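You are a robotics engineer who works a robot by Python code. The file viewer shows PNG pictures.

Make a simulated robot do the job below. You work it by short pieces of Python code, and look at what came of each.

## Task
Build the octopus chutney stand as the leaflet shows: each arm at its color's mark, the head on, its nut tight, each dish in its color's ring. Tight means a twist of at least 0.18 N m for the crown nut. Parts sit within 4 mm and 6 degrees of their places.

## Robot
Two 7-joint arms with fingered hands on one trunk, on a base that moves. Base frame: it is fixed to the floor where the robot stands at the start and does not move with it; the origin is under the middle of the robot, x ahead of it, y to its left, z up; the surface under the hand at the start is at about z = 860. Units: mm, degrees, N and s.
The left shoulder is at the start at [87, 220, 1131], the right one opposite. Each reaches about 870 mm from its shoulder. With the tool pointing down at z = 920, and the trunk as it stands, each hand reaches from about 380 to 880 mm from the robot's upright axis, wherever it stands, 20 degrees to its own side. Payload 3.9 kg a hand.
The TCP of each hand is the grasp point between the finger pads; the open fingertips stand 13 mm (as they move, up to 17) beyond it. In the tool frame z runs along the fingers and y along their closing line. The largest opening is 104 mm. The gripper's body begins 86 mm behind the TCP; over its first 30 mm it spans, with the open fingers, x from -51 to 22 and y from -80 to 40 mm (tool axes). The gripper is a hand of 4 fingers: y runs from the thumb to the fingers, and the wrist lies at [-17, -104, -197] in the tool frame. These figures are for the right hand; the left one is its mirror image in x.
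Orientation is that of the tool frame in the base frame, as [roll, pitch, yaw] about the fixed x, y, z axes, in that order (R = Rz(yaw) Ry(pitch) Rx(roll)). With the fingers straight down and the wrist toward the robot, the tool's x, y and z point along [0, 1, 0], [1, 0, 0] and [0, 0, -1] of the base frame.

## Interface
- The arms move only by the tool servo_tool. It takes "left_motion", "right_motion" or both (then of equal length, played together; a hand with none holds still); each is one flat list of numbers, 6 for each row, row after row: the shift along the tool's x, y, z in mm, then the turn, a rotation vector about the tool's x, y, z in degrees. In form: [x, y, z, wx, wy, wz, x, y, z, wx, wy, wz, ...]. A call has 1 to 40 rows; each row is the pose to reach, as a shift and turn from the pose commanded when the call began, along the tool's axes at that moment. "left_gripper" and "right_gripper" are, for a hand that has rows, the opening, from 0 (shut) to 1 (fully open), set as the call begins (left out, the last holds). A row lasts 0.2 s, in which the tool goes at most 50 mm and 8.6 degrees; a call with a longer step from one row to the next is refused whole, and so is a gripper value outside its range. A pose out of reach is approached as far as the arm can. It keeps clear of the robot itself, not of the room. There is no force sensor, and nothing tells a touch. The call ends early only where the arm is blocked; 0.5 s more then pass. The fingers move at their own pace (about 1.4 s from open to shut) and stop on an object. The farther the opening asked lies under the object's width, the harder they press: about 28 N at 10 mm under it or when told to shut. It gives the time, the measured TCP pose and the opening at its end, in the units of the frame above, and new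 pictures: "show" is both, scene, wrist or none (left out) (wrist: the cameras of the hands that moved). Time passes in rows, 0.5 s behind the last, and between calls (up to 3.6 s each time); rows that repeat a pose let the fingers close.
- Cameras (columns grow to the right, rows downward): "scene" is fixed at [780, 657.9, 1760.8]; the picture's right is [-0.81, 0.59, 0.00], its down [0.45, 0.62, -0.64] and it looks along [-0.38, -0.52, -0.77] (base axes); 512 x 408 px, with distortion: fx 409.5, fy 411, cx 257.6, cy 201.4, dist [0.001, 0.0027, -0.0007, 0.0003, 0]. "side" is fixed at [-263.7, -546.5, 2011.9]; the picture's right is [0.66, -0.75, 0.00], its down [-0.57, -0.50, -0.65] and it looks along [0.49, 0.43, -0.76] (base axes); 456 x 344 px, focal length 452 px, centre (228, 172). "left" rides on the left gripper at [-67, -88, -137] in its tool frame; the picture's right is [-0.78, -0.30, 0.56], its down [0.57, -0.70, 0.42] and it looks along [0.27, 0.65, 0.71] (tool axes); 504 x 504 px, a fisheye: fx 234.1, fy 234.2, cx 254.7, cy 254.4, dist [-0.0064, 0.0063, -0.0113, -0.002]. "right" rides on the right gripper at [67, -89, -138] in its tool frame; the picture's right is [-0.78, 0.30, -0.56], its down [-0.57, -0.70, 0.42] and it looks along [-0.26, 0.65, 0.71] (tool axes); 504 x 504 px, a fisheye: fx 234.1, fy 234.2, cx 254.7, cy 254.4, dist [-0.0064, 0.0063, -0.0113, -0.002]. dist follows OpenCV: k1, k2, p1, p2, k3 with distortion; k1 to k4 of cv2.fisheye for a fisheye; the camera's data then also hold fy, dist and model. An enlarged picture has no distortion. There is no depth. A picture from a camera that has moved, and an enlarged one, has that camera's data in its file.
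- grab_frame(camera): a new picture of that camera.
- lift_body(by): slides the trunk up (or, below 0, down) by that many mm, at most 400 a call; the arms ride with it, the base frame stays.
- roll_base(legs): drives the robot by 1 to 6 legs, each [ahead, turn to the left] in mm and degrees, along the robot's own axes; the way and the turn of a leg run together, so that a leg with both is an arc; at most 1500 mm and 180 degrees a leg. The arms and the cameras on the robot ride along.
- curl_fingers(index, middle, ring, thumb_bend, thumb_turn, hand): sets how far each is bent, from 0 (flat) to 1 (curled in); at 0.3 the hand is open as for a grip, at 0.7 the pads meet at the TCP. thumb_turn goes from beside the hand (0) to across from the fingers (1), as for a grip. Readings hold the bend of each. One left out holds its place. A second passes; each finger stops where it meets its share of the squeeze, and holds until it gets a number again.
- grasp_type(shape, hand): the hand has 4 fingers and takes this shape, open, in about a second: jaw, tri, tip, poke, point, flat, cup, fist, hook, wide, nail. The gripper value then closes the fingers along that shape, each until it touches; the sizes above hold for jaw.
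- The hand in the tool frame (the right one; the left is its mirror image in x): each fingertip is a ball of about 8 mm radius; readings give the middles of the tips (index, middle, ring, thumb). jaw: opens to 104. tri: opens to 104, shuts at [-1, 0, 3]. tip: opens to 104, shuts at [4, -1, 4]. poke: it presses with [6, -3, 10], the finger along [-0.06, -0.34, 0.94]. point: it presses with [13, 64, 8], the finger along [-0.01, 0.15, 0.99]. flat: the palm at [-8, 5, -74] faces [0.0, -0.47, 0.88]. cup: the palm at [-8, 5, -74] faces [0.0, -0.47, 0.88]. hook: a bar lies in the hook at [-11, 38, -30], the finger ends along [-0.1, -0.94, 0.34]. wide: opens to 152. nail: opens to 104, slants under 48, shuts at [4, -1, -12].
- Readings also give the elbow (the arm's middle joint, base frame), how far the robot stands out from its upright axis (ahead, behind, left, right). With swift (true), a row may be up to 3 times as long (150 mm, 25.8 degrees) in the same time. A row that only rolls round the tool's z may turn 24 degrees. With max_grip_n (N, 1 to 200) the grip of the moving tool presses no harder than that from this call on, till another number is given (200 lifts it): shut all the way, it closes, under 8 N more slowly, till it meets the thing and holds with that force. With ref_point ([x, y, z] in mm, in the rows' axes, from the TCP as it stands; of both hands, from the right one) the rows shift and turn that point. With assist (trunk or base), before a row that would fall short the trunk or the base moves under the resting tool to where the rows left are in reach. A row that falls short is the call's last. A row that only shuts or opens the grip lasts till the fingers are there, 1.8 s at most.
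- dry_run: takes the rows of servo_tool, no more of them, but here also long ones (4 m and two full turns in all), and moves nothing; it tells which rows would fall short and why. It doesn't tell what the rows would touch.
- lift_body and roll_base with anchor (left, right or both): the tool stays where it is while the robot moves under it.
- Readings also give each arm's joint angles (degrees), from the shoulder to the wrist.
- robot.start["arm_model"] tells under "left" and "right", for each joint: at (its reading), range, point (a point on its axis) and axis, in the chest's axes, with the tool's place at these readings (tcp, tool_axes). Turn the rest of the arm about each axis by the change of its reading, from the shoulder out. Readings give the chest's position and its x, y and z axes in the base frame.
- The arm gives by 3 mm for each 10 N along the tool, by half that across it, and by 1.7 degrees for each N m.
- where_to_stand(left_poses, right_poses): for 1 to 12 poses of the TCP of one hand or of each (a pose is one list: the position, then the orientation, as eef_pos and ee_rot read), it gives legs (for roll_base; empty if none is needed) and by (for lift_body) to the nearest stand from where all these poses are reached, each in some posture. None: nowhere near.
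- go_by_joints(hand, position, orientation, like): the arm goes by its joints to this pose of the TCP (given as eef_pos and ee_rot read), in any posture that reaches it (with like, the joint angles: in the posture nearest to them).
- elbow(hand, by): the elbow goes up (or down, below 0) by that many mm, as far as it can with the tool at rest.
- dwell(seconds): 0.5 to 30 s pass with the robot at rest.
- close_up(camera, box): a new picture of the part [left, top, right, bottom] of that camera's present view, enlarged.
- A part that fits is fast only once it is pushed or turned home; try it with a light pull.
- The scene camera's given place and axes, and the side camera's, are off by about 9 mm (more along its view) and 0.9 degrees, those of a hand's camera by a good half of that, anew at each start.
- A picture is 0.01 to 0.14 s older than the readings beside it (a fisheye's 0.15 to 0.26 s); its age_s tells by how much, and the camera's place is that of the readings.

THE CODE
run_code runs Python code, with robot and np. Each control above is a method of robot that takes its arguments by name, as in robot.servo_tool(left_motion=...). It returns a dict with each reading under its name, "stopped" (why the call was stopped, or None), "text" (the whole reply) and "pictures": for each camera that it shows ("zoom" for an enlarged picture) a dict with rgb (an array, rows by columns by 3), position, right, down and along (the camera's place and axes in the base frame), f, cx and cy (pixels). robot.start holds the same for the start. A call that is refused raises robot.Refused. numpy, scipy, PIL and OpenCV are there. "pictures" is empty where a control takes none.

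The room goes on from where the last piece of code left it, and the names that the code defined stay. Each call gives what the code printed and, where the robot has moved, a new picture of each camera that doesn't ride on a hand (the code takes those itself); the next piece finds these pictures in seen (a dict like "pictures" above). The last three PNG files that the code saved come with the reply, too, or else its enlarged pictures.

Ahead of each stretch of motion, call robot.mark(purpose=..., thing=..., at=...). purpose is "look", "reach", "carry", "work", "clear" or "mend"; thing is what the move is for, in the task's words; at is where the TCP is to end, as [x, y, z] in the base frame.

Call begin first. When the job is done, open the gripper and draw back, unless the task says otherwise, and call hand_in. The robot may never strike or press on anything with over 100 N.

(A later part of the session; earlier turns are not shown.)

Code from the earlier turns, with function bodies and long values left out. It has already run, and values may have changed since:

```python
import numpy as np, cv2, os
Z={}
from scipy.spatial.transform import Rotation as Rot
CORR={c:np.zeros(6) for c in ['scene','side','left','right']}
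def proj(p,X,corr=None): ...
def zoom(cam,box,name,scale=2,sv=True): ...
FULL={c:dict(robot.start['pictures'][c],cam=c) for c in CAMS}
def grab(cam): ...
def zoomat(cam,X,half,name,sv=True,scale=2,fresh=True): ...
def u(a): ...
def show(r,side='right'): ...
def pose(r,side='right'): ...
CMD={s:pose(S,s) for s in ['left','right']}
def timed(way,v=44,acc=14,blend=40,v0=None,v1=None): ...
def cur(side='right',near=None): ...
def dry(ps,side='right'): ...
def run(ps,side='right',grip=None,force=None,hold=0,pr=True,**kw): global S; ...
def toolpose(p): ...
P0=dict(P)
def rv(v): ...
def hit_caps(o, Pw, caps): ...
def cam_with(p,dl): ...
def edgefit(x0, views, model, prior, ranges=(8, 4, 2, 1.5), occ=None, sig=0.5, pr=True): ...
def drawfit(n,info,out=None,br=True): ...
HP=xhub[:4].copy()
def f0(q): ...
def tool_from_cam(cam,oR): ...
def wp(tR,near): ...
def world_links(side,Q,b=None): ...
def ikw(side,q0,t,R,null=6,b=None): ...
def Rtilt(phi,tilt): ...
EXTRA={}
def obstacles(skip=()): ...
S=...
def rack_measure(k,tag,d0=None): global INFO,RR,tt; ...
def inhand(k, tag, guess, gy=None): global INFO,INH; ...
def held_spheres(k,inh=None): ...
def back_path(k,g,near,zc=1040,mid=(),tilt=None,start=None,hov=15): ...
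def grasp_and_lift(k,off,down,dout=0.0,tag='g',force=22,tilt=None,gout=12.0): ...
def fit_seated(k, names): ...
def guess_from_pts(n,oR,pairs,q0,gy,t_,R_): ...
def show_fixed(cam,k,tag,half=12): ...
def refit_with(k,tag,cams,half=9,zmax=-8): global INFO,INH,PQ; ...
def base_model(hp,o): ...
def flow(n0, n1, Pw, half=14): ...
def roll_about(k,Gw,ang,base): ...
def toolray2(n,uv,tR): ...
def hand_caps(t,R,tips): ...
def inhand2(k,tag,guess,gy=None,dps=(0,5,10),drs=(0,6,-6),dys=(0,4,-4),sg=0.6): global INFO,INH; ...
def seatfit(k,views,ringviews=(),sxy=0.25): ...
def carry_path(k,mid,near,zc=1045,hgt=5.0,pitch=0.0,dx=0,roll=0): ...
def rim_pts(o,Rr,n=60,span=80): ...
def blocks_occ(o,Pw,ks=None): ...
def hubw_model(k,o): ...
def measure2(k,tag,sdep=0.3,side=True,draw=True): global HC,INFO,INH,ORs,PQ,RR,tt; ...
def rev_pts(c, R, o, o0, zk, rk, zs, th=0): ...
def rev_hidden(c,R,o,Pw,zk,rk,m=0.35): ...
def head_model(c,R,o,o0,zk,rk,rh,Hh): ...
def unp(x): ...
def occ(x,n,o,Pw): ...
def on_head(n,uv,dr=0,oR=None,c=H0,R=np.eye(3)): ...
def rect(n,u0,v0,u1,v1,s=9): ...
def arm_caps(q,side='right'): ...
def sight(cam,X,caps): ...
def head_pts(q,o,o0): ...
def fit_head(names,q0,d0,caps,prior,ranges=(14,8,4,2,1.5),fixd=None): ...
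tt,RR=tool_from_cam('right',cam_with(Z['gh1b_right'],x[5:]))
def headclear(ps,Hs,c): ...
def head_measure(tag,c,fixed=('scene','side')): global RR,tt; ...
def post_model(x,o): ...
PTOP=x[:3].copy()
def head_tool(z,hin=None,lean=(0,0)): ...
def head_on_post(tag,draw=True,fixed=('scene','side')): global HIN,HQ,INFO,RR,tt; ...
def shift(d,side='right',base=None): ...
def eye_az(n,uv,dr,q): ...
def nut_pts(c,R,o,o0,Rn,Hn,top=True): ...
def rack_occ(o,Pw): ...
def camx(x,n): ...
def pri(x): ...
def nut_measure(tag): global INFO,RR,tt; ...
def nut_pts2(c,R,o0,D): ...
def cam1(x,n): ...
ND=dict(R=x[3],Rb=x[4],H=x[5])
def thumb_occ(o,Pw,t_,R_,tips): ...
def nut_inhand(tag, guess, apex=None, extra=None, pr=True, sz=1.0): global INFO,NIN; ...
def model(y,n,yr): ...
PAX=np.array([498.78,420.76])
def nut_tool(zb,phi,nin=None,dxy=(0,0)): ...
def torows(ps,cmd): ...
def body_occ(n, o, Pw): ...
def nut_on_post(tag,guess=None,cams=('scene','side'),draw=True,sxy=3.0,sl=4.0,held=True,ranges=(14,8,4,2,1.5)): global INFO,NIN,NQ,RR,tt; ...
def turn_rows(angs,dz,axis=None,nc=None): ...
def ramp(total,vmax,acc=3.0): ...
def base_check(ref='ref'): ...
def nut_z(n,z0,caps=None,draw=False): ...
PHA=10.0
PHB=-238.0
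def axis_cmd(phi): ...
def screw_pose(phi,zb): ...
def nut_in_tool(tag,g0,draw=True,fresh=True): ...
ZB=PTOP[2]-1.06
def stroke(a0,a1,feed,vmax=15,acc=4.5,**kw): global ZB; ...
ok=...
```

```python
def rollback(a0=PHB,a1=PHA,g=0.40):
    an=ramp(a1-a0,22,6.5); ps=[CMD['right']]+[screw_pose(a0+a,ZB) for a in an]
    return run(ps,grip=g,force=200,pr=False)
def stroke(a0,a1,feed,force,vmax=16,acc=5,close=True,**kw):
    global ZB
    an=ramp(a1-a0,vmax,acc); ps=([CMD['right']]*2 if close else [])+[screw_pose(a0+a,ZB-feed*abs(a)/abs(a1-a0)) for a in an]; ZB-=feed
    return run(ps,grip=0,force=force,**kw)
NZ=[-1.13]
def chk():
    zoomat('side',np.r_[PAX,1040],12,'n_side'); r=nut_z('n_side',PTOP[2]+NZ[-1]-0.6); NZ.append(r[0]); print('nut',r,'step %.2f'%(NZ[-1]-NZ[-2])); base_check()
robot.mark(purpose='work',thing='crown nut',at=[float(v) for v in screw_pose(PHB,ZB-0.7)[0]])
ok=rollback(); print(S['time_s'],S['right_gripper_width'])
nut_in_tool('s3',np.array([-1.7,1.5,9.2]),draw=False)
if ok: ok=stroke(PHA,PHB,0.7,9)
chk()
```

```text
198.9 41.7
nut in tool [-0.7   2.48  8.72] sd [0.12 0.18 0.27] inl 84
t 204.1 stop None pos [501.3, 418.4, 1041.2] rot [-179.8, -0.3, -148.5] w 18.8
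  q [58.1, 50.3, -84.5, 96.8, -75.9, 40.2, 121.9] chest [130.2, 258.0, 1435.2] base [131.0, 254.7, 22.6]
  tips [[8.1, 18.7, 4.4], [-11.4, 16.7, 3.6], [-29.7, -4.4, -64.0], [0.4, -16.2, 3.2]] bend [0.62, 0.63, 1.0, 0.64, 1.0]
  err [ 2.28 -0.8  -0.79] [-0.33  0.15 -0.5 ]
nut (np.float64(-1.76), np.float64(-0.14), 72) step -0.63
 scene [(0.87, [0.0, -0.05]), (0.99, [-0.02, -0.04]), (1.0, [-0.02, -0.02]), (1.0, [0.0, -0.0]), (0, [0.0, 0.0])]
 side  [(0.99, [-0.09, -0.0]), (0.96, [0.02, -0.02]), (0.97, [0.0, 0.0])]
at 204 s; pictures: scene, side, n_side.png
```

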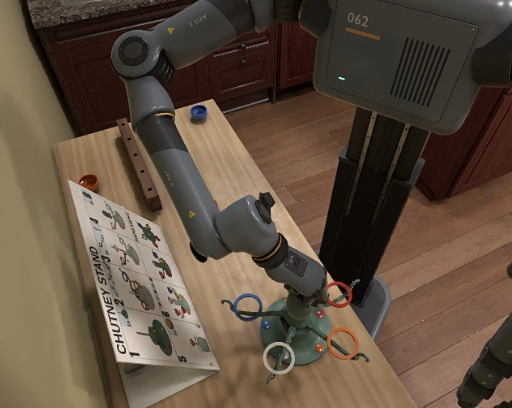

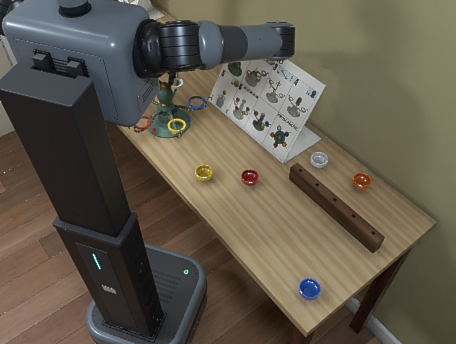

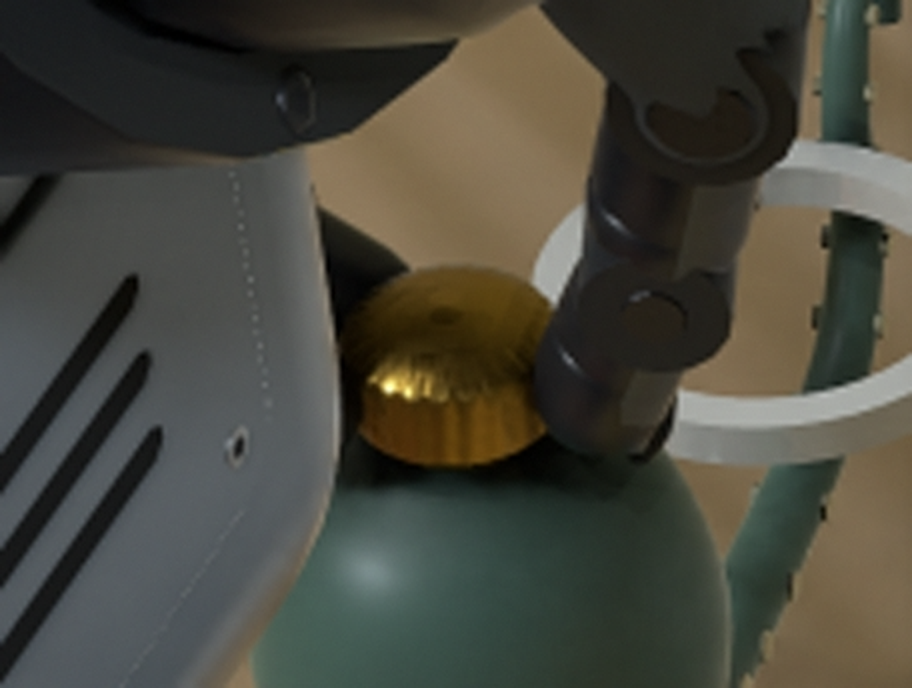

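```python
print({k:np.round(v,1) for k,v in P0.items() if k.startswith('dot')})
zoomat('scene',HP[:3]+[-20,40,-30],62,'b_scene'); zoomat('side',HP[:3]+[0,0,-30],32,'b_side')
```

```text
{'doty': array([469.9, 359.7, 872.4]), 'dotb': array([547.5, 375.7, 872.4]), 'dotw': array([556.1, 454.1, 872.2]), 'doto': array([484.4, 486.7, 872.3]), 'dotr': array([431.1, 428.3, 872.1])}
at 204 s; pictures: b_scene.png, b_side.png
```

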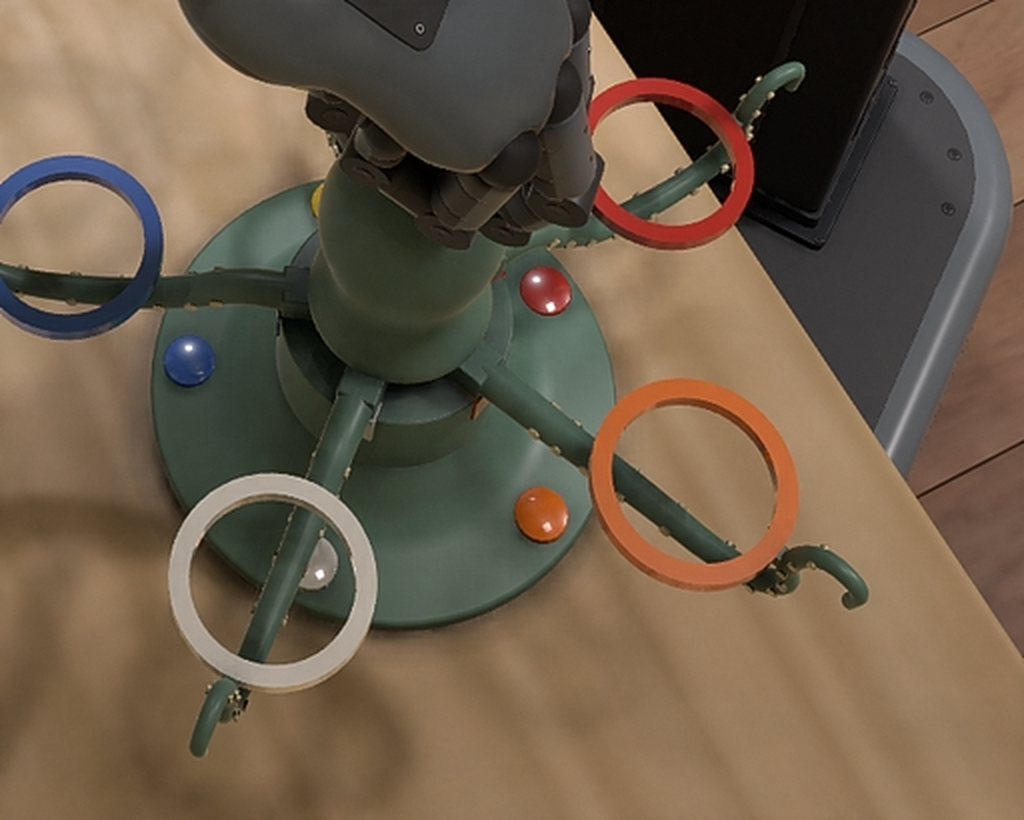

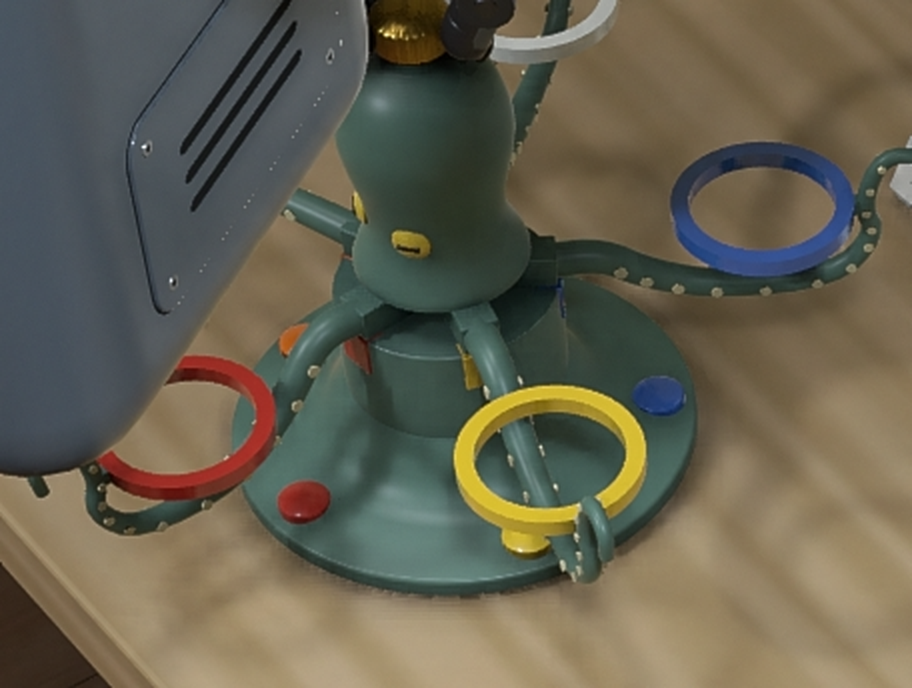

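```python
print(list(EXTRA))
def poke_spheres(side='left'):
    sx=np.array([1 if side=='right' else -1,1,1]); c=[]
    c+=[([6,-0.5,2.5],[7,8,-18],8.5),([7,8,-18],[10,30,-35],11),([10,30,-35],[13,32,-83],11)]
    c+=[([-10,32,-82],[-11,20,-28],11),([-11,20,-28],[-11,-8,-40],11),([-38,32,-82],[-38,20,-28],12),([-38,20,-28],[-33,-8,-45],11)]
    c+=[([0,-20,-22],[-2,-43,-45],13),([-2,-43,-45],[-5,-35,-90],15)]
    c+=[([0,18,-100],[-2,-45,-125],24),([-28,18,-100],[-28,-45,-125],24),([-17,-70,-160],[-17,-104,-197],38),([70,-95,-145],[70,-95,-145],27),([70,-95,-150],[10,-70,-155],9)]
    L=[]
    for a,b,r in c:
        a,b=np.array(a,float),np.array(b,float)
        for s in np.linspace(0,1,max(1,int(np.linalg.norm(b-a)/(0.6*r))+1)): L.append(np.r_[(a+s*(b-a))*sx,r])
    return np.array(L)
PS=poke_spheres(); Ob=obstacles(()); print({k:len(v) for k,v in Ob.items()})
PK=np.array([-6,-0.5,2.5])
def lpose(az,r,zc,hd,tilt):
    R=Rtilt(hd,[-tilt,0,0]); 
    if (R[:,2]@u(hd))<0: R=Rtilt(hd,[tilt,0,0])
    return (HP[:3]*[1,1,0]+r*u(az)+[0,0,zc]-R@PK,R)
def clr(tR,Hs,Ob,skip=()):
    t,R=tR; Pw=Hs[:,:3]@R.T+t; o={}
    for k,O in Ob.items():
        if k in skip: continue
        o[k]=float((np.linalg.norm(Pw[:,None]-O[None,:,:3],axis=2)-Hs[:,3:4]-O[None,:,3]).min())
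    o['table']=float((Pw[3:,2]-Hs[3:,3]).min()-860); return o
res=[]
for az in range(120,152,4):
  for dh in (-30,-20,-10,0,10,20):
    for tilt in (25,30,35,40,45,50):
        tR=lpose(az,68,878,az-180+dh,tilt); o=clr(tR,PS,{k:v for k,v in Ob.items() if k[:4]!='dish'}); res.append((min(v for k,v in o.items() if k!='hub'),az,dh,tilt,{k:round(v) for k,v in o.items() if v<40}))
res.sort(key=lambda r:-r[0])
for r in res[:14]: print(r)
```

```text
['head', 'rack', 'dish r', 'dish y', 'dish w', 'dish o', 'dish b']
{'post': 20, 'stand b': 45, 'stand y': 45, 'stand r': 45, 'stand o': 45, 'stand w': 45, 'leaflet': 660, 'binder': 224, 'head': 3, 'rack': 720, 'dish r': 24, 'dish y': 24, 'dish w': 24, 'dish o': 24, 'dish b': 24}
(6.535533905932766, 136, 20, 45, {'stand r': 12, 'stand o': 7, 'table': 7})
(6.083784868640069, 140, 20, 45, {'stand r': 6, 'stand o': 13, 'table': 7})
(5.817801129950118, 140, 20, 40, {'stand r': 9, 'stand o': 6, 'table': 11})
(5.62268922754432, 140, 10, 45, {'stand r': 9, 'stand o': 6, 'table': 7})
(5.434729678258775, 144, 20, 35, {'stand r': 8, 'stand o': 5, 'table': 14})
(5.386429452651501, 148, 20, 30, {'stand r': 7, 'stand o': 5, 'head': 39, 'table': 16})
(4.726377272945952, 144, 20, 40, {'stand r': 5, 'stand o': 12, 'table': 11})
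(4.398362455077005, 148, 10, 35, {'stand r': 4, 'stand o': 5, 'table': 14})
(4.359746585788378, 144, 10, 40, {'stand r': 6, 'stand o': 4, 'table': 11})
(4.1670082812347, 148, 20, 35, {'stand r': 4, 'stand o': 12, 'table': 14})
(4.124837608116944, 144, 0, 45, {'stand r': 6, 'stand o': 4, 'table': 7})
(3.2217500611876657, 144, 10, 45, {'stand r': 3, 'stand o': 11, 'table': 7})
(3.088969099367879, 132, 20, 45, {'stand r': 17, 'stand o': 3, 'table': 7})
(2.8309593624556433, 148, -10, 45, {'stand r': 3, 'stand o': 3, 'table': 7})
at 204 s; pictures: none, as the robot has not moved
```

```python
from scipy.optimize import minimize
print(Ob['stand o'][::4])
def lpose2(x,r=71,zc=877):
    az,dh,tilt,side=x; hd=az-180+dh
    R=Rtilt(hd,[-tilt,0,0])
    if (R[:,2]@u(hd))<0: R=Rtilt(hd,[tilt,0,0])
    R=R@rv([0,0,side])
    return (HP[:3]*[1,1,0]+r*u(az)+[0,0,zc]-R@PK,R)
O2={k:v for k,v in Ob.items() if k in('stand r','stand o','stand w','head','binder')}
def f(x):
    o=clr(lpose2(x),PS,O2); v=np.array(list(o.values())); return np.log(np.exp(-v/2).sum())*2
for x0 in ([136,20,45,0],[140,0,40,20],[140,0,40,-20],[130,0,45,60],[130,0,45,-60],[120,30,45,30],[110,0,55,90],[110,0,55,-90],[70,30,45,0]):
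    r=minimize(f,x0,method='Nelder-Mead',options=dict(maxfev=500,xatol=0.3,fatol=0.05)); tR=lpose2(r.x)
    print(r.x.round(0),{k:round(v) for k,v in clr(tR,PS,O2).items() if v<40},'wrist',(tR[0]+tR[1]@[17,-104,-197]).round(0))
```

```text
[[494.83 440.42 936.86   7.  ]
 [488.37 471.77 940.26   7.  ]
 [481.91 503.11 947.62   7.  ]
 [475.45 534.45 953.94   7.  ]
 [504.97 524.65 977.86   4.2 ]
 [491.22 548.47 977.86   4.2 ]
 [463.72 548.47 977.86   4.2 ]
 [449.97 524.65 977.86   4.2 ]
 [463.72 500.84 977.86   4.2 ]
 [491.22 500.84 977.86   4.2 ]
 [470.4  558.93 980.86   4.5 ]
 [466.97 575.58 988.86   4.5 ]]
[139.  34.  36.  -0.] {'stand r': 11, 'stand o': 12, 'table': 12} wrist [248. 513. 977.]
[142.   0.  41.  21.] {'stand r': -2, 'stand o': -1, 'table': 12} wrist [323. 633. 969.]
[145.  -0.  34. -40.] {'stand r': 16, 'stand o': 17, 'table': 14} wrist [257. 530. 989.]
[133.  -0.  54.  80.] {'stand r': 11, 'stand o': 11, 'binder': 32, 'table': 11} wrist [420. 662. 997.]
[145.   0.  34. -40.] {'stand r': 16, 'stand o': 16, 'table': 14} wrist [257. 530. 989.]
[134.  20.  39. -49.] {'stand r': 15, 'stand o': 15, 'table': 12} wrist [251. 502. 979.]
[129.  -0.  58.  87.] {'stand r': 10, 'stand o': 10, 'binder': 21, 'table': 11} wrist [434. 665. 999.]
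[145.   0.  34. -40.] {'stand r': 16, 'stand o': 16, 'table': 14} wrist [257. 530. 989.]
[67. 31. 30.  0.] {'stand o': -4, 'stand w': -4, 'binder': -2, 'table': 15} wrist [525. 677. 998.]
at 204 s; pictures: none, as the robot has not moved
```

```python
LX=[145,0,34,-40]; tL,RL=lpose2(LX); print(tL,RL,wp((tL,RL),0))
best=[]
for az in range(125,170,5):
  for el in range(20,85,10):
    d=np.cos(np.radians(el))*u(az)+[0,0,np.sin(np.radians(el))]
    m=min(min(clr((tL+d*s,RL),PS,O2).values()) for s in np.arange(8,170,10)); best.append((round(m,1),az,el))
best.sort(reverse=True); print(best[:8])
print(CMD['left'],cur('left'))
```

```text
[440.03 468.05 877.13] [[ 0.    0.89  0.46]
 [ 0.93  0.16 -0.32]
 [-0.36  0.43 -0.83]] (array([440.03, 468.05, 877.13]), np.float64(10.34559897062383), array([-25.01, -23.05,   5.19]))
[(16.9, 150, 30), (16.8, 145, 30), (16.5, 155, 20), (16.5, 150, 20), (16.5, 145, 20), (16.5, 140, 30), (16.5, 140, 20), (16.5, 135, 20)]
(array([ 563.74,  679.11, 1467.14]), array([[-0.39,  0.92, -0.  ],
       [ 0.92,  0.39,  0.  ],
       [ 0.  , -0.  , -1.  ]])) (array([ 563.74,  679.11, 1467.14]), np.float64(22.64521055347891), array([0.02, 0.02, 0.  ]))
at 204 s; pictures: none, as the robot has not moved
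```

```python
print(best[8:24])
dA=np.cos(np.radians(45))*u(147)+[0,0,np.sin(np.radians(45))]
wL=wp((tL,RL),0)
pre=(tL+dA*45,wL[1],wL[2])
way=[cur('left'),(tL+dA*190,wL[1],wL[2]),pre]
psL=timed(way,v=46,acc=14,blend=90); print(len(psL))
for k in ('stand r','stand o','stand w','head','binder'):
    print(k,round(min(clr(p_,PS,{k:Ob[k]})[k] for p_ in psL),1),end='; ')
print()
r=dry(psL+[(tL,RL)],'left')
q=np.array(S['left_joint angles'])
for p_ in psL+[(tL,RL)]:
    q,e,m=ikw('left',q,*p_)
T_,R_,PP=world_links('left',q); print(q,e,m,PP[0].round(0))
```

```text
[(16.5, 130, 20), (16.3, 125, 20), (16.1, 135, 30), (15.7, 145, 40), (15.7, 130, 30), (15.4, 140, 40), (15.3, 125, 30), (15.1, 135, 40), (14.7, 130, 40), (14.3, 145, 50), (14.3, 140, 50), (14.3, 125, 40), (14.2, 155, 30), (14.0, 135, 50), (13.8, 160, 20), (13.8, 150, 40)]
17
stand r 14.3; stand o 25.0; stand w 94.2; head 69.9; binder 124.2; 
18 left hand would fall short: row 6, 7, 8, 9, 10, 11, 12, 13, 14, 15, 16, 17, 18 (row 6: the arm would meet the robot's body; short by 17.0 mm and 1.0 degrees; another posture of the arm reaches the last pose; with assist the robot looks for a place from which the rows are in reach)
left fingertips at the last pose, as now bent (base frame): [[494.0, 465.0, 904.0], [495.0, 487.0, 896.0], [494.0, 510.0, 890.0], [387.0, 458.0, 851.0]]
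[ 15.89  50.55 -85.72  84.91 -92.29 -38.23 168.16] 5.369204870367397e-13 3.840379216135915 [[ 136.  427. 1435.]
 [ 114.  493. 1436.]
 [ 107.  561. 1384.]
 [ 104.  707. 1239.]
 [ 149.  684. 1138.]
 [ 257.  530.  989.]
 [ 307.  521.  967.]]
at 204 s; pictures: scene, side
```

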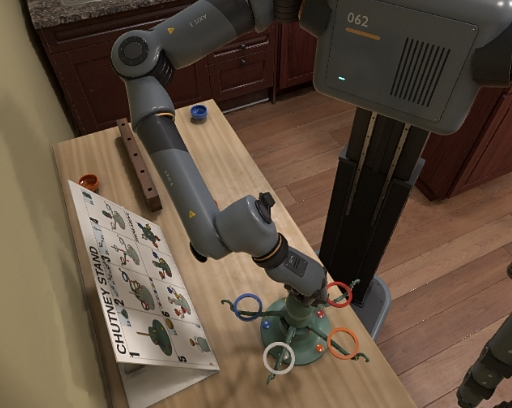

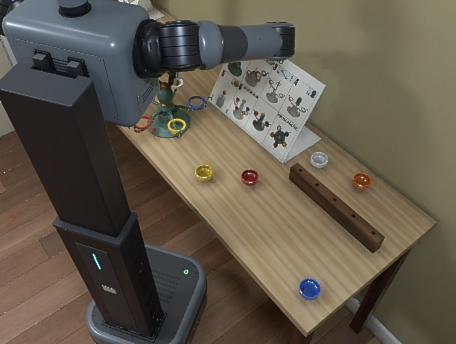

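```python
def tryway(way,blend=90,v=46):
    ps=timed(way,v=v,acc=14,blend=blend)
    print({k:round(min(clr(p_,PS,{k:Ob[k]})[k] for p_ in ps),1) for k in ('stand r','stand o','head','binder')})
    r=robot.dry_run(left_motion=torows(ps+[(tL,RL)],CMD['left'])); print(len(ps),r['text'].split('\n')[0]); return ps
for mid in ([520,640,1200],[480,640,1150],[450,620,1100],[430,660,1100]):
  for fr in (0.0,0.5):
    way=[cur('left'),(np.array(mid,float),22.6+(wL[1]-22.6)*fr,wL[2]*fr),(tL+dA*130,wL[1],wL[2]),pre]
    print(mid,fr); tryway(way)
```

```text
[520, 640, 1200] 0.0
{'stand r': 14.3, 'stand o': 25.0, 'head': 69.9, 'binder': 80.5}
17 every row is in reach
[520, 640, 1200] 0.5
{'stand r': 14.3, 'stand o': 25.0, 'head': 69.9, 'binder': 77.4}
17 every row is in reach
[480, 640, 1150] 0.0
{'stand r': 14.3, 'stand o': 25.0, 'head': 69.9, 'binder': 67.3}
17 every row is in reach
[480, 640, 1150] 0.5
{'stand r': 14.3, 'stand o': 25.0, 'head': 69.9, 'binder': 63.7}
17 every row is in reach
[450, 620, 1100] 0.0
{'stand r': 14.3, 'stand o': 25.0, 'head': 69.9, 'binder': 66.8}
17 every row is in reach
[450, 620, 1100] 0.5
{'stand r': 14.3, 'stand o': 25.0, 'head': 69.9, 'binder': 63.8}
17 every row is in reach
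[430, 660, 1100] 0.0
{'stand r': 14.3, 'stand o': 25.0, 'head': 69.9, 'binder': 52.2}
17 every row is in reach
[430, 660, 1100] 0.5
{'stand r': 14.3, 'stand o': 25.0, 'head': 69.9, 'binder': 49.0}
17 every row is in reach
at 204 s; pictures: scene, side
```

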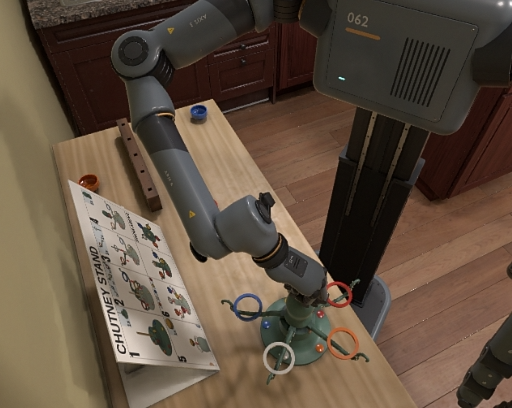

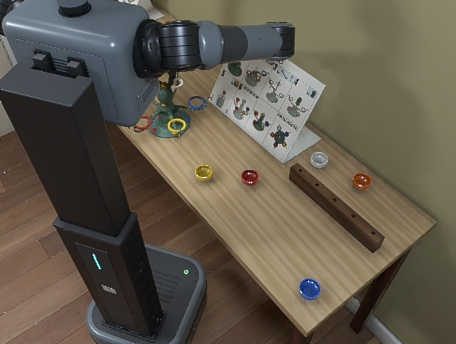

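```python
def run2(pl,pr,gl=None,gr=None,force=None):
    global S
    n=max(len(pl),len(pr)); pl=list(pl)+[pl[-1]]*(n-len(pl)); pr=list(pr)+[pr[-1]]*(n-len(pr))
    a=dict(left_motion=torows(pl,CMD['left']),right_motion=torows(pr,CMD['right']))
    if gl is not None: a['left_gripper']=float(gl)
    if gr is not None: a['right_gripper']=float(gr)
    if force is not None: a['max_grip_n']=float(force)
    S=robot.servo_tool(**a); ok=not S['stopped']
    for side,p_ in (('left',pl),('right',pr)):
        CMD[side]=(p_[-1][0].copy(),p_[-1][1].copy()); t,R=pose(S,side); e=t-CMD[side][0]; show(S,side)
        print('  err',e,np.degrees(Rot.from_matrix(R@CMD[side][1].T).as_rotvec())); ok&=np.linalg.norm(e)<6
    if not ok: print('!!!',S['text'][:900])
    return ok
pre=(tL+dA*80,wL[1],wL[2])
psL=timed([cur('left'),(np.array([480,640,1150.]),16.5,wL[2]*0.5),(tL+dA*150,wL[1],wL[2]),pre],v=46,acc=14,blend=90)
r=robot.dry_run(left_motion=torows(psL,CMD['left'])); print(r['text'].split('\n')[0])
robot.mark(purpose='reach',thing='base of the stand, to hold it while the crown nut is tightened',at=[float(v) for v in tL])
S=robot.grasp_type(shape='poke',hand='left'); print(S['left_fingertips'],S['left_bend'])
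an=ramp(PHA-PHB,22,6.5); psR=[CMD['right']]*3+[screw_pose(PHB+a,ZB) for a in an]; print(len(psL),len(psR))
ok=run2(psL+[psL[-1]],psR,gr=0.40,force=200)
p=grab('left'); zoom('left',[0,0,504,504],'l_full',2,True)
zoomat('left',np.r_[PAX,1033],22,'l_nut'); zoomat('scene',tL+[-10,20,40],62,'b_scene')
```

```text
every row is in reach
[[-5.9, -3.2, 2.2], [11.0, -3.3, -42.0], [30.3, -7.6, -50.5], [-18.2, 1.1, -34.1]] [0.72, 0.91, 0.92, 1.0, 0.84]
17 17
t 209.5 stop None pos [392.5, 497.6, 932.5] rot [152.8, 21.1, 89.8] w 0.0
  q [-36.0, 32.8, -33.7, 112.1, 11.9, 2.0, 17.7] chest [131.3, 256.3, 1435.3] base [131.0, 254.7, 22.6]
  tips [[-5.8, -7.9, -0.3], [11.4, -4.5, -46.0], [29.3, -7.2, -54.1], [-18.4, -1.4, -34.5]] bend [0.74, 0.93, 0.95, 1.0, 0.84]
  err [-0.08 -1.26 -1.2 ] [-0.03  0.12 -0.07]
t 209.5 stop None pos [497.4, 420.8, 1044.0] rot [179.7, 0.0, 100.5] w 41.8
  q [99.8, 21.5, -113.9, 109.5, -127.6, 71.4, -44.2] chest [131.3, 256.3, 1435.3] base [131.0, 254.7, 22.6]
  tips [[8.8, 29.4, 3.9], [-11.3, 29.3, 3.8], [-29.9, -7.4, -53.9], [0.2, -28.7, 2.4]] bend [0.54, 0.54, 0.95, 0.54, 1.0]
  err [-1.4  -1.58  2.01] [ 0.05 -0.3   0.5 ]
at 209 s; pictures: scene, side, l_full.png, l_nut.png, b_scene.png
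```

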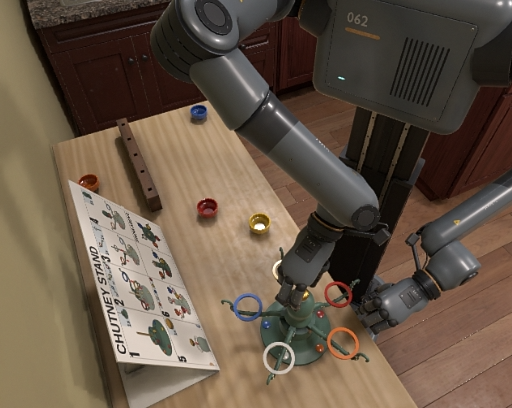

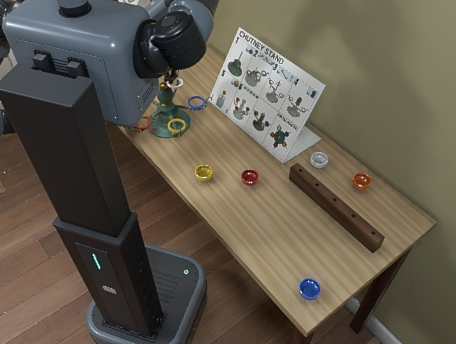

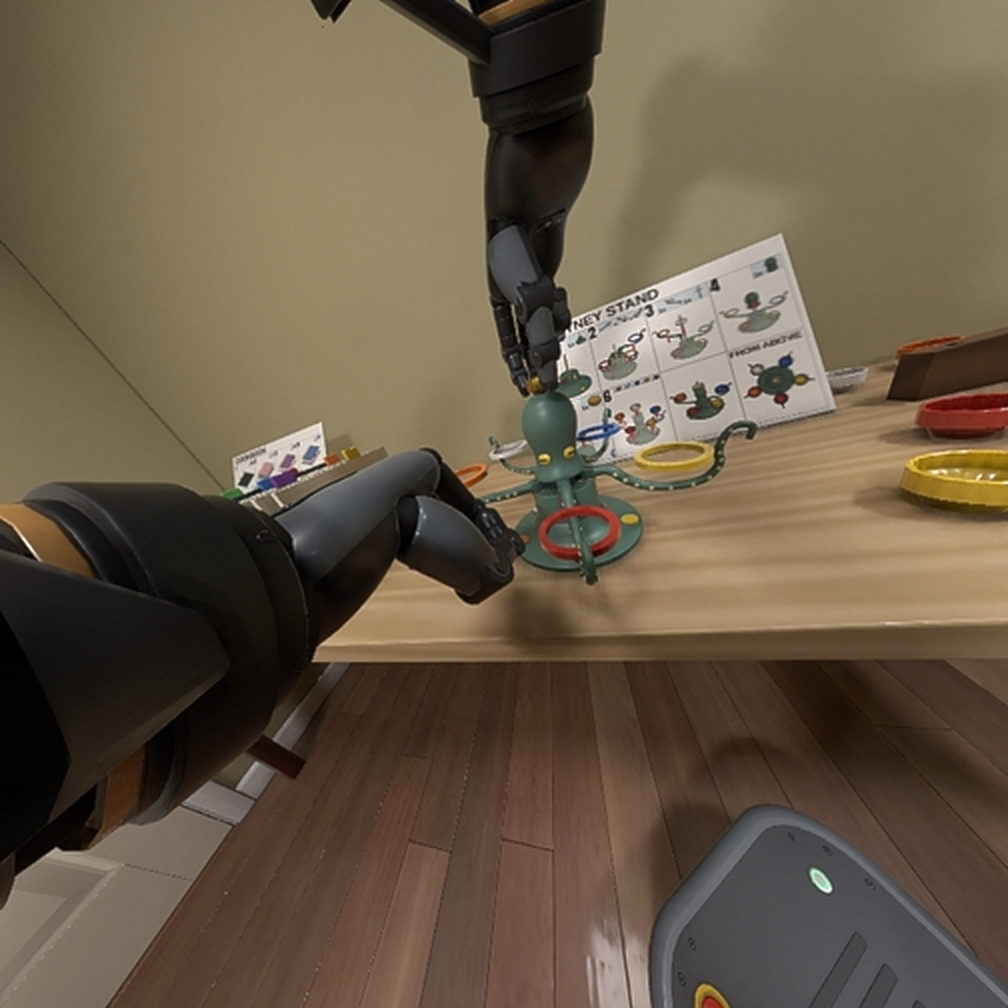

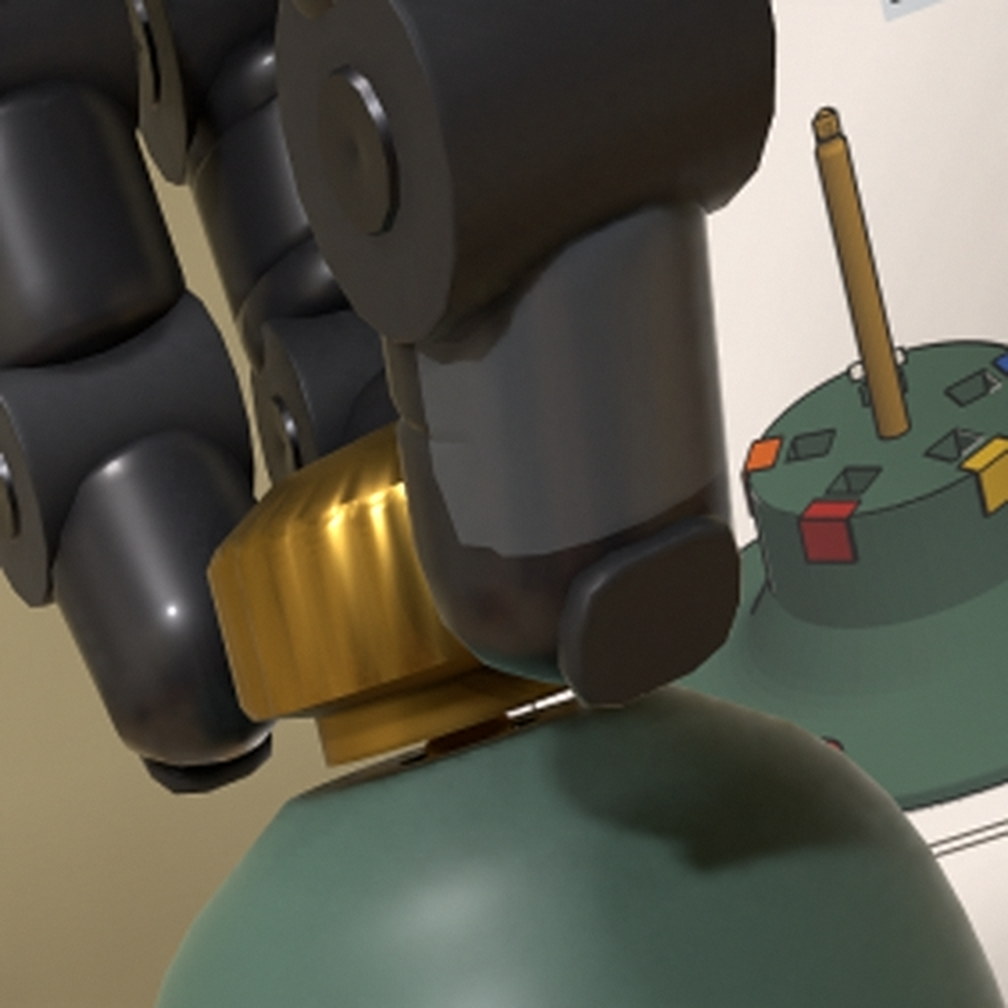

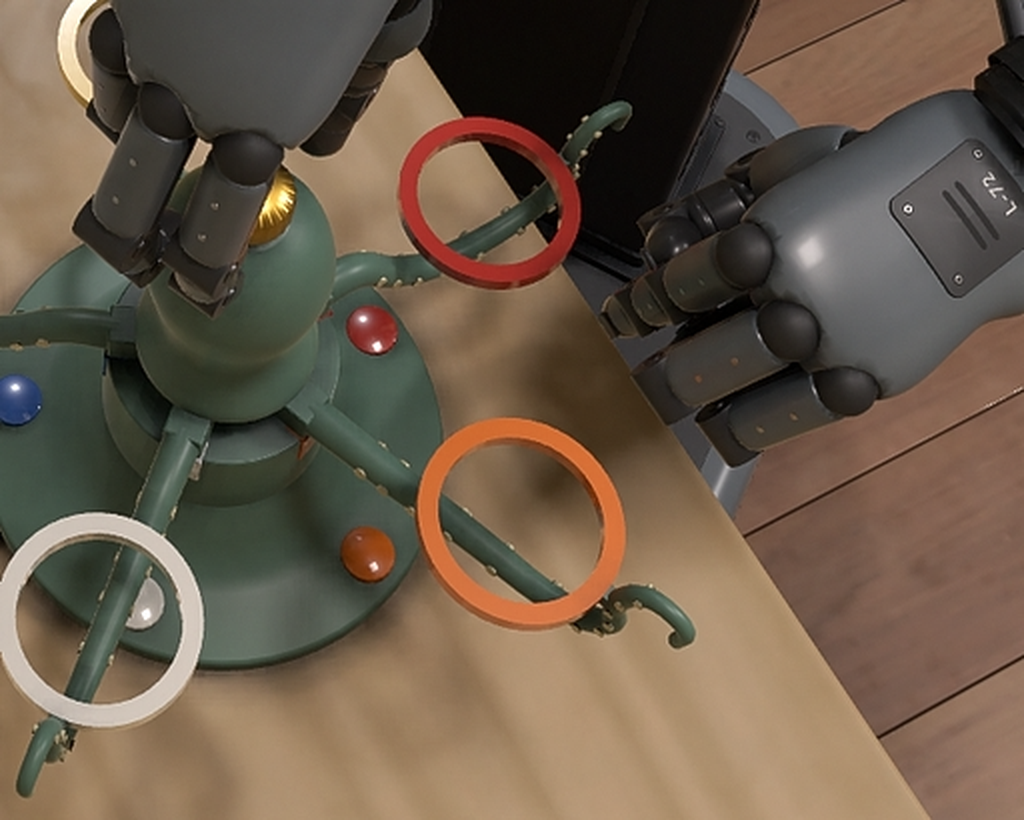

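```python
import PIL.Image as Im, PIL.ImageDraw as Dr
def overlay(n,Pw,rad,name,col=(255,0,0)):
    p=Z[n]; im=Im.fromarray(p['rgb']); sc=1000/max(im.size); im=im.resize((int(im.size[0]*sc),int(im.size[1]*sc)),Im.LANCZOS); d=Dr.Draw(im)
    uv=proj(p,Pw); 
    for (a,b),X,r in zip(uv,Pw,rad):
        rr=r*p['f']/np.linalg.norm(X-p['position'])*sc; d.ellipse([a*sc-rr,b*sc-rr,a*sc+rr,b*sc+rr],outline=col)
    im.save(name+'.png')
p=grab('left'); t_,R_=toolpose(p); print(t_,CMD['left'][0])
zoomat('left',t_+R_@[0,-10,-20],70,'l_tip',sv=False)
Pw=PS[:,:3]@R_.T+t_; m=PS[:,2]>-100
overlay('l_tip',Pw[m],PS[m,3],'o1'); overlay('b_scene',Pw[m],PS[m,3],'o2')
print(CORR)
```

```text
[393.45 497.55 931.17] [392.58 498.86 933.7 ]
{'scene': array([ 2.82,  4.09, -9.07, -0.64, -0.1 , -0.2 ]), 'side': array([  2.91,   2.4 , -12.64,   0.11,  -0.21,  -0.34]), 'left': array([  1.37,  -0.4 , -13.54,  -0.44,   0.12,  -0.54]), 'right': array([ 1.95,  0.74, -4.83,  0.12, -0.13,  0.11])}
at 209 s; pictures: o1.png, o2.png
```

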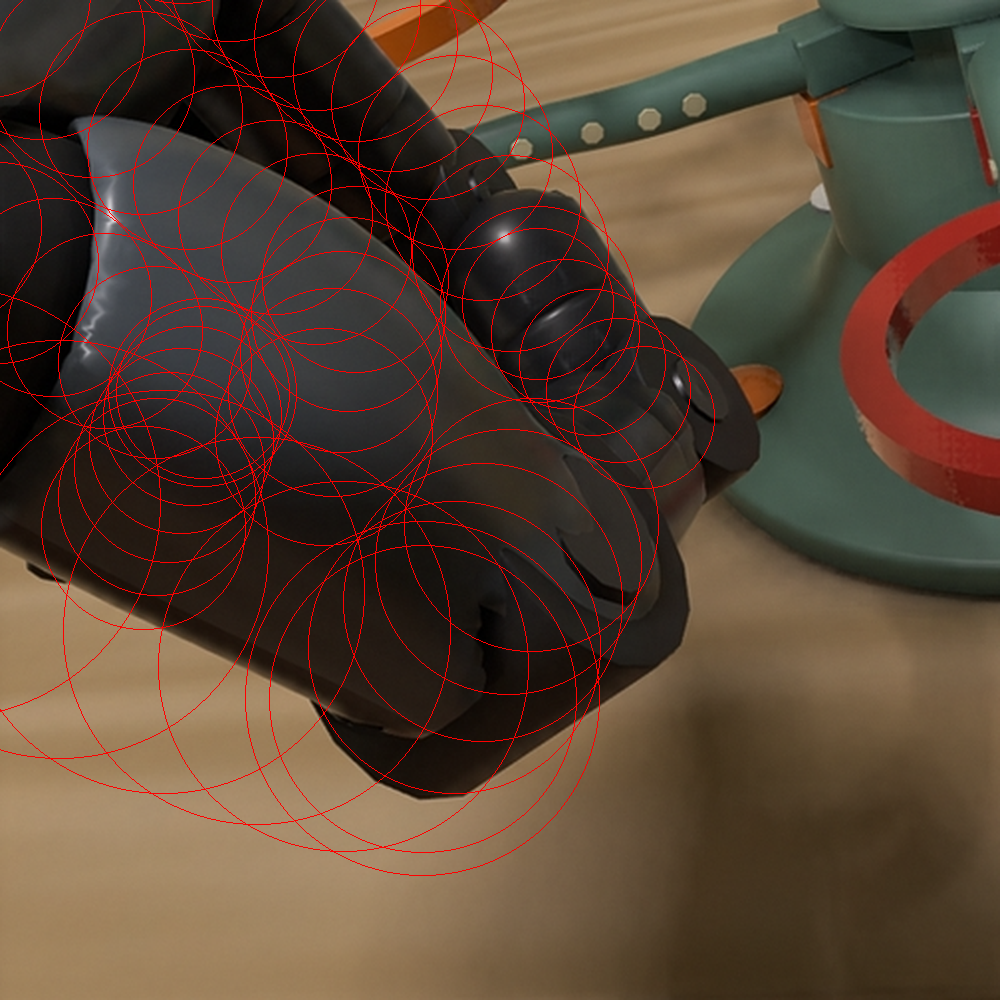

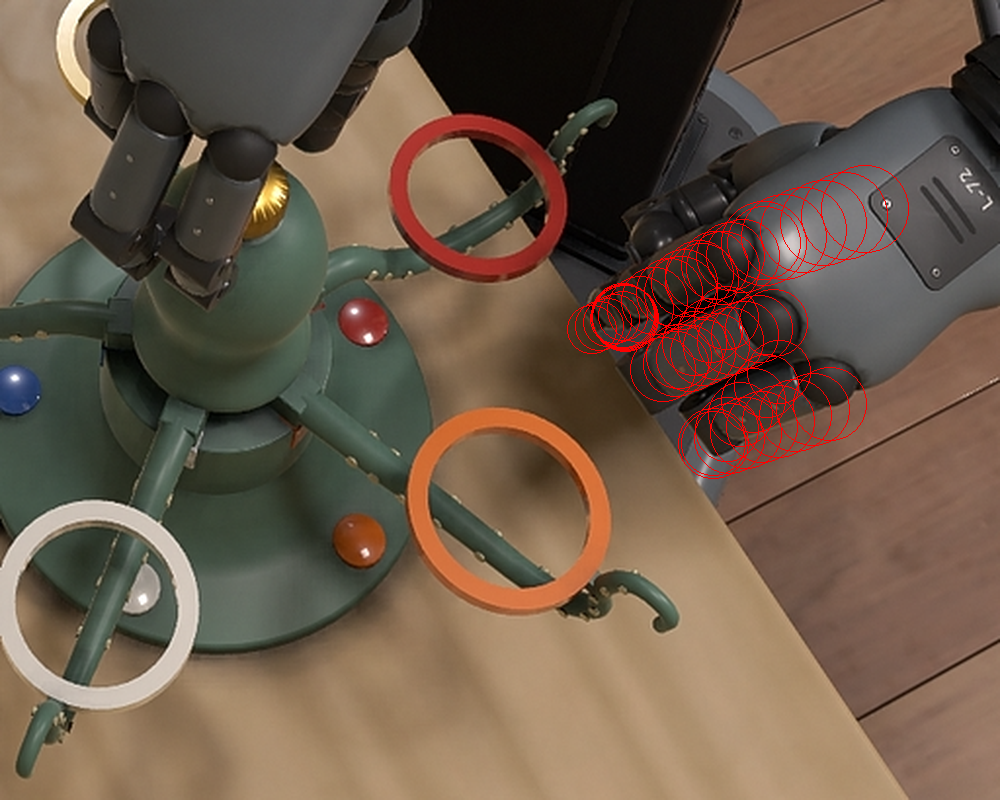

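```python
def caps2sph(c):
    L=[]
    for a,b,r in c:
        a,b=np.array(a,float),np.array(b,float)
        for s in np.linspace(0,1,max(1,int(np.linalg.norm(b-a)/(0.6*r))+1)): L.append(np.r_[a+s*(b-a),r])
    return np.array(L)
PK=np.array([-5.8,-6,1.])
PS=caps2sph([(PK,[-7,10,-10],8.5),([-7,10,-10],[-10,30,-35],11),([-10,30,-35],[-13,32,-83],11),([10,32,-82],[11,24,-28],11),([11,24,-28],[11,-4,-44],11),([35,32,-82],[33,20,-30],11),([33,20,-30],[30,-7,-52],10),
 ([-18,-1,-34],[-19,-24,-27],11),([-19,-24,-27],[-16,-42,-42],13),([-16,-42,-42],[-12,-32,-90],17),([0,18,-100],[2,-45,-125],26),([28,18,-100],[28,-45,-125],24),([17,-70,-160],[17,-104,-197],38),([-70,-95,-145],[-70,-95,-145],27),([-70,-95,-150],[-10,-70,-155],9)])
Pw=PS[:,:3]@R_.T+t_; m=PS[:,2]>-130
overlay('l_tip',Pw[m],PS[m,3],'o1'); overlay('b_scene',Pw[m],PS[m,3],'o2')
for az in (139,142,145):
  for r_ in (68,71):
    print(az,r_,{k:round(v) for k,v in clr(lpose2([az,145-az,34,-40],r=r_),PS,O2).items() if v<40})
r=minimize(f,LX,method='Nelder-Mead',options=dict(maxfev=500,xatol=0.3,fatol=0.05)); print(r.x,clr(lpose2(r.x),PS,O2))
```

```text
139 68 {'stand r': -2, 'stand o': 1, 'table': 22}
139 71 {'stand r': 0, 'stand o': 3, 'table': 22}
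142 68 {'stand r': -4, 'stand o': 4, 'table': 22}
142 71 {'stand r': -3, 'stand o': 6, 'table': 22}
145 68 {'stand r': -6, 'stand o': 7, 'table': 22}
145 71 {'stand r': -4, 'stand o': 9, 'table': 22}
[141.19  -0.    45.09 -34.19] {'stand r': 15.458022049650648, 'stand o': 15.648195707900147, 'stand w': 64.0040475354418, 'binder': 154.68097938803788, 'head': 54.52804950492678, 'table': 13.324687920960287}
at 209 s; pictures: o1.png, o2.png
```

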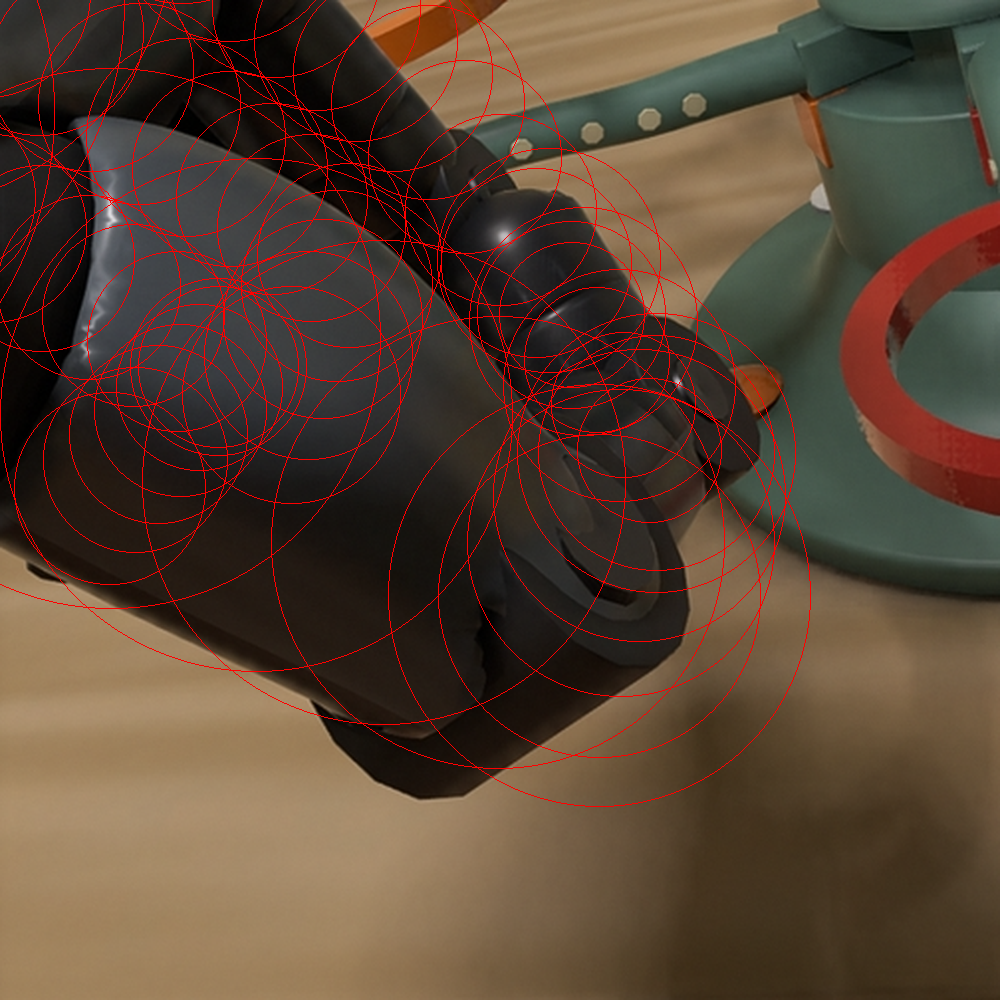

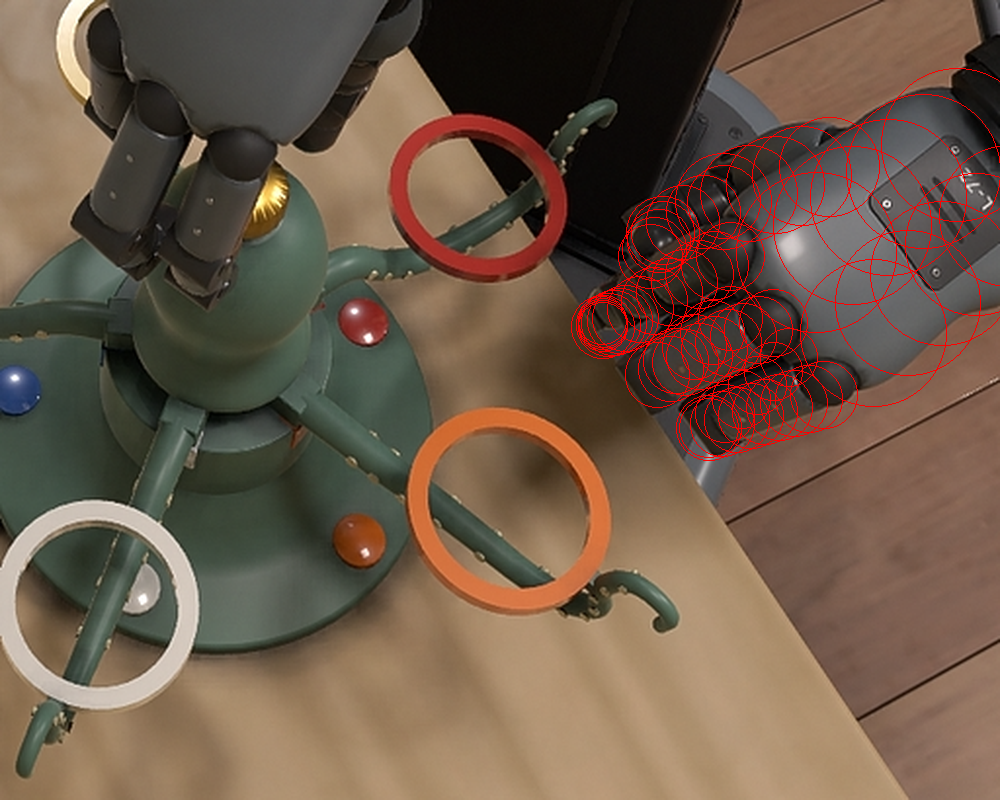

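```python
PS=np.r_[PS,caps2sph([([-7,-43,-43],[-7,-43,-44],13),([11,30,-27],[33,28,-30],12),([-9,30,-30],[-9,30,-31],12)])]
r=minimize(f,[141,0,44,-34],method='Nelder-Mead',options=dict(maxfev=500,xatol=0.3,fatol=0.05)); LX=r.x; print(LX,clr(lpose2(LX),PS,O2))
tL,RL=lpose2(LX,r=70,zc=877); wL=wp((tL,RL),0); print(tL,wL)
for e_ in (25,35,45):
  for az in (138,145):
    d=np.cos(np.radians(e_))*u(az)+[0,0,np.sin(np.radians(e_))]
    way=[cur('left'),(tL+[0,0,5]+d*35,wL[1],wL[2]),(tL+[0,0,5],wL[1],wL[2])]
    psL=timed(way,v=26,acc=9,blend=25); print(e_,az,len(psL),{k:round(min(clr(p_,PS,O2)[k] for p_ in psL),1) for k in ('stand r','stand o','table')})
dry(psL+[(tL-[0,0,4],RL)],'left')
```

```text
[137.02   0.    50.25 -51.28] {'stand r': 16.992694826112842, 'stand o': 16.629371294230516, 'stand w': 68.6067897762732, 'binder': 141.98701395486862, 'head': 64.73646679121936, 'table': 15.048955695474092}
[452.4  475.5  877.05] (array([452.4 , 475.5 , 877.05]), np.float64(19.88506489490859), array([-27.36, -42.25,  10.83]))
25 138 8 {'stand r': 12.5, 'stand o': 12.5, 'table': 20.0}
25 145 8 {'stand r': 11.1, 'stand o': 12.5, 'table': 20.0}
35 138 8 {'stand r': 10.7, 'stand o': 12.5, 'table': 20.0}
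35 145 8 {'stand r': 9.2, 'stand o': 12.5, 'table': 20.0}
45 138 8 {'stand r': 7.6, 'stand o': 11.7, 'table': 20.0}
45 145 8 {'stand r': 5.9, 'stand o': 12.1, 'table': 20.0}
9 every row is in reach
left fingertips at the last pose, as now bent (base frame): [[446.0, 468.0, 873.0], [424.0, 507.0, 894.0], [418.0, 525.0, 886.0], [431.0, 479.0, 906.0]]
at 209 s; pictures: scene, side
```

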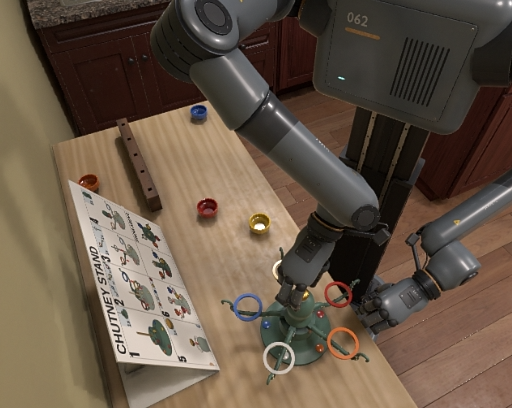

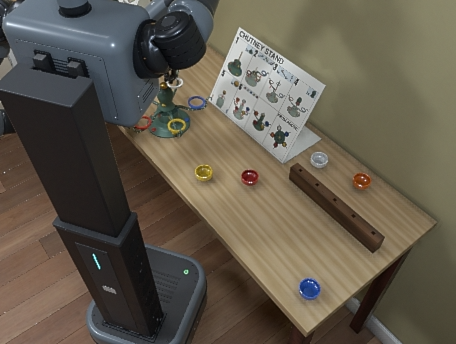

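```python
dB=np.cos(np.radians(25))*u(138)+[0,0,np.sin(np.radians(25))]
psL=timed([cur('left'),(tL+[0,0,5]+dB*35,wL[1],wL[2]),(tL+[0,0,5],wL[1],wL[2])],v=26,acc=9,blend=25)
robot.mark(purpose='reach',thing='base of the stand, to hold it while the crown nut is tightened',at=[float(v) for v in tL])
ok=run(psL,side='left',hold=1)
zoomat('left',tL+[0,0,5],60,'l_tip'); zoomat('scene',tL+[-10,20,30],45,'b_scene'); base_check()
```

```text
t 211.4 stop None pos [451.4, 474.2, 881.7] rot [143.0, 36.9, 85.4] w 0.0
  q [-16.4, 30.8, -46.4, 87.4, 23.8, 23.6, 27.2] chest [131.2, 256.2, 1435.3] base [131.0, 254.7, 22.6]
  tips [[-5.8, -7.9, -0.3], [11.4, -4.5, -46.0], [29.3, -7.2, -54.1], [-18.4, -1.4, -34.5]] bend [0.74, 0.93, 0.95, 1.0, 0.84]
  err [-1.   -1.3  -0.35] [-0.04 -0.04 -0.17]
 scene [(0.96, [0.07, -0.07]), (0.98, [-0.02, -0.05]), (0.46, [0.22, 0.42]), (0.98, [-0.0, -0.11]), (0.87, [0.88, -0.85])]
 side  [(0.81, [0.32, 0.25]), (0.92, [0.11, 0.09]), (0.73, [0.32, -0.1])]
at 211 s; pictures: scene, side, l_tip.png, b_scene.png
```

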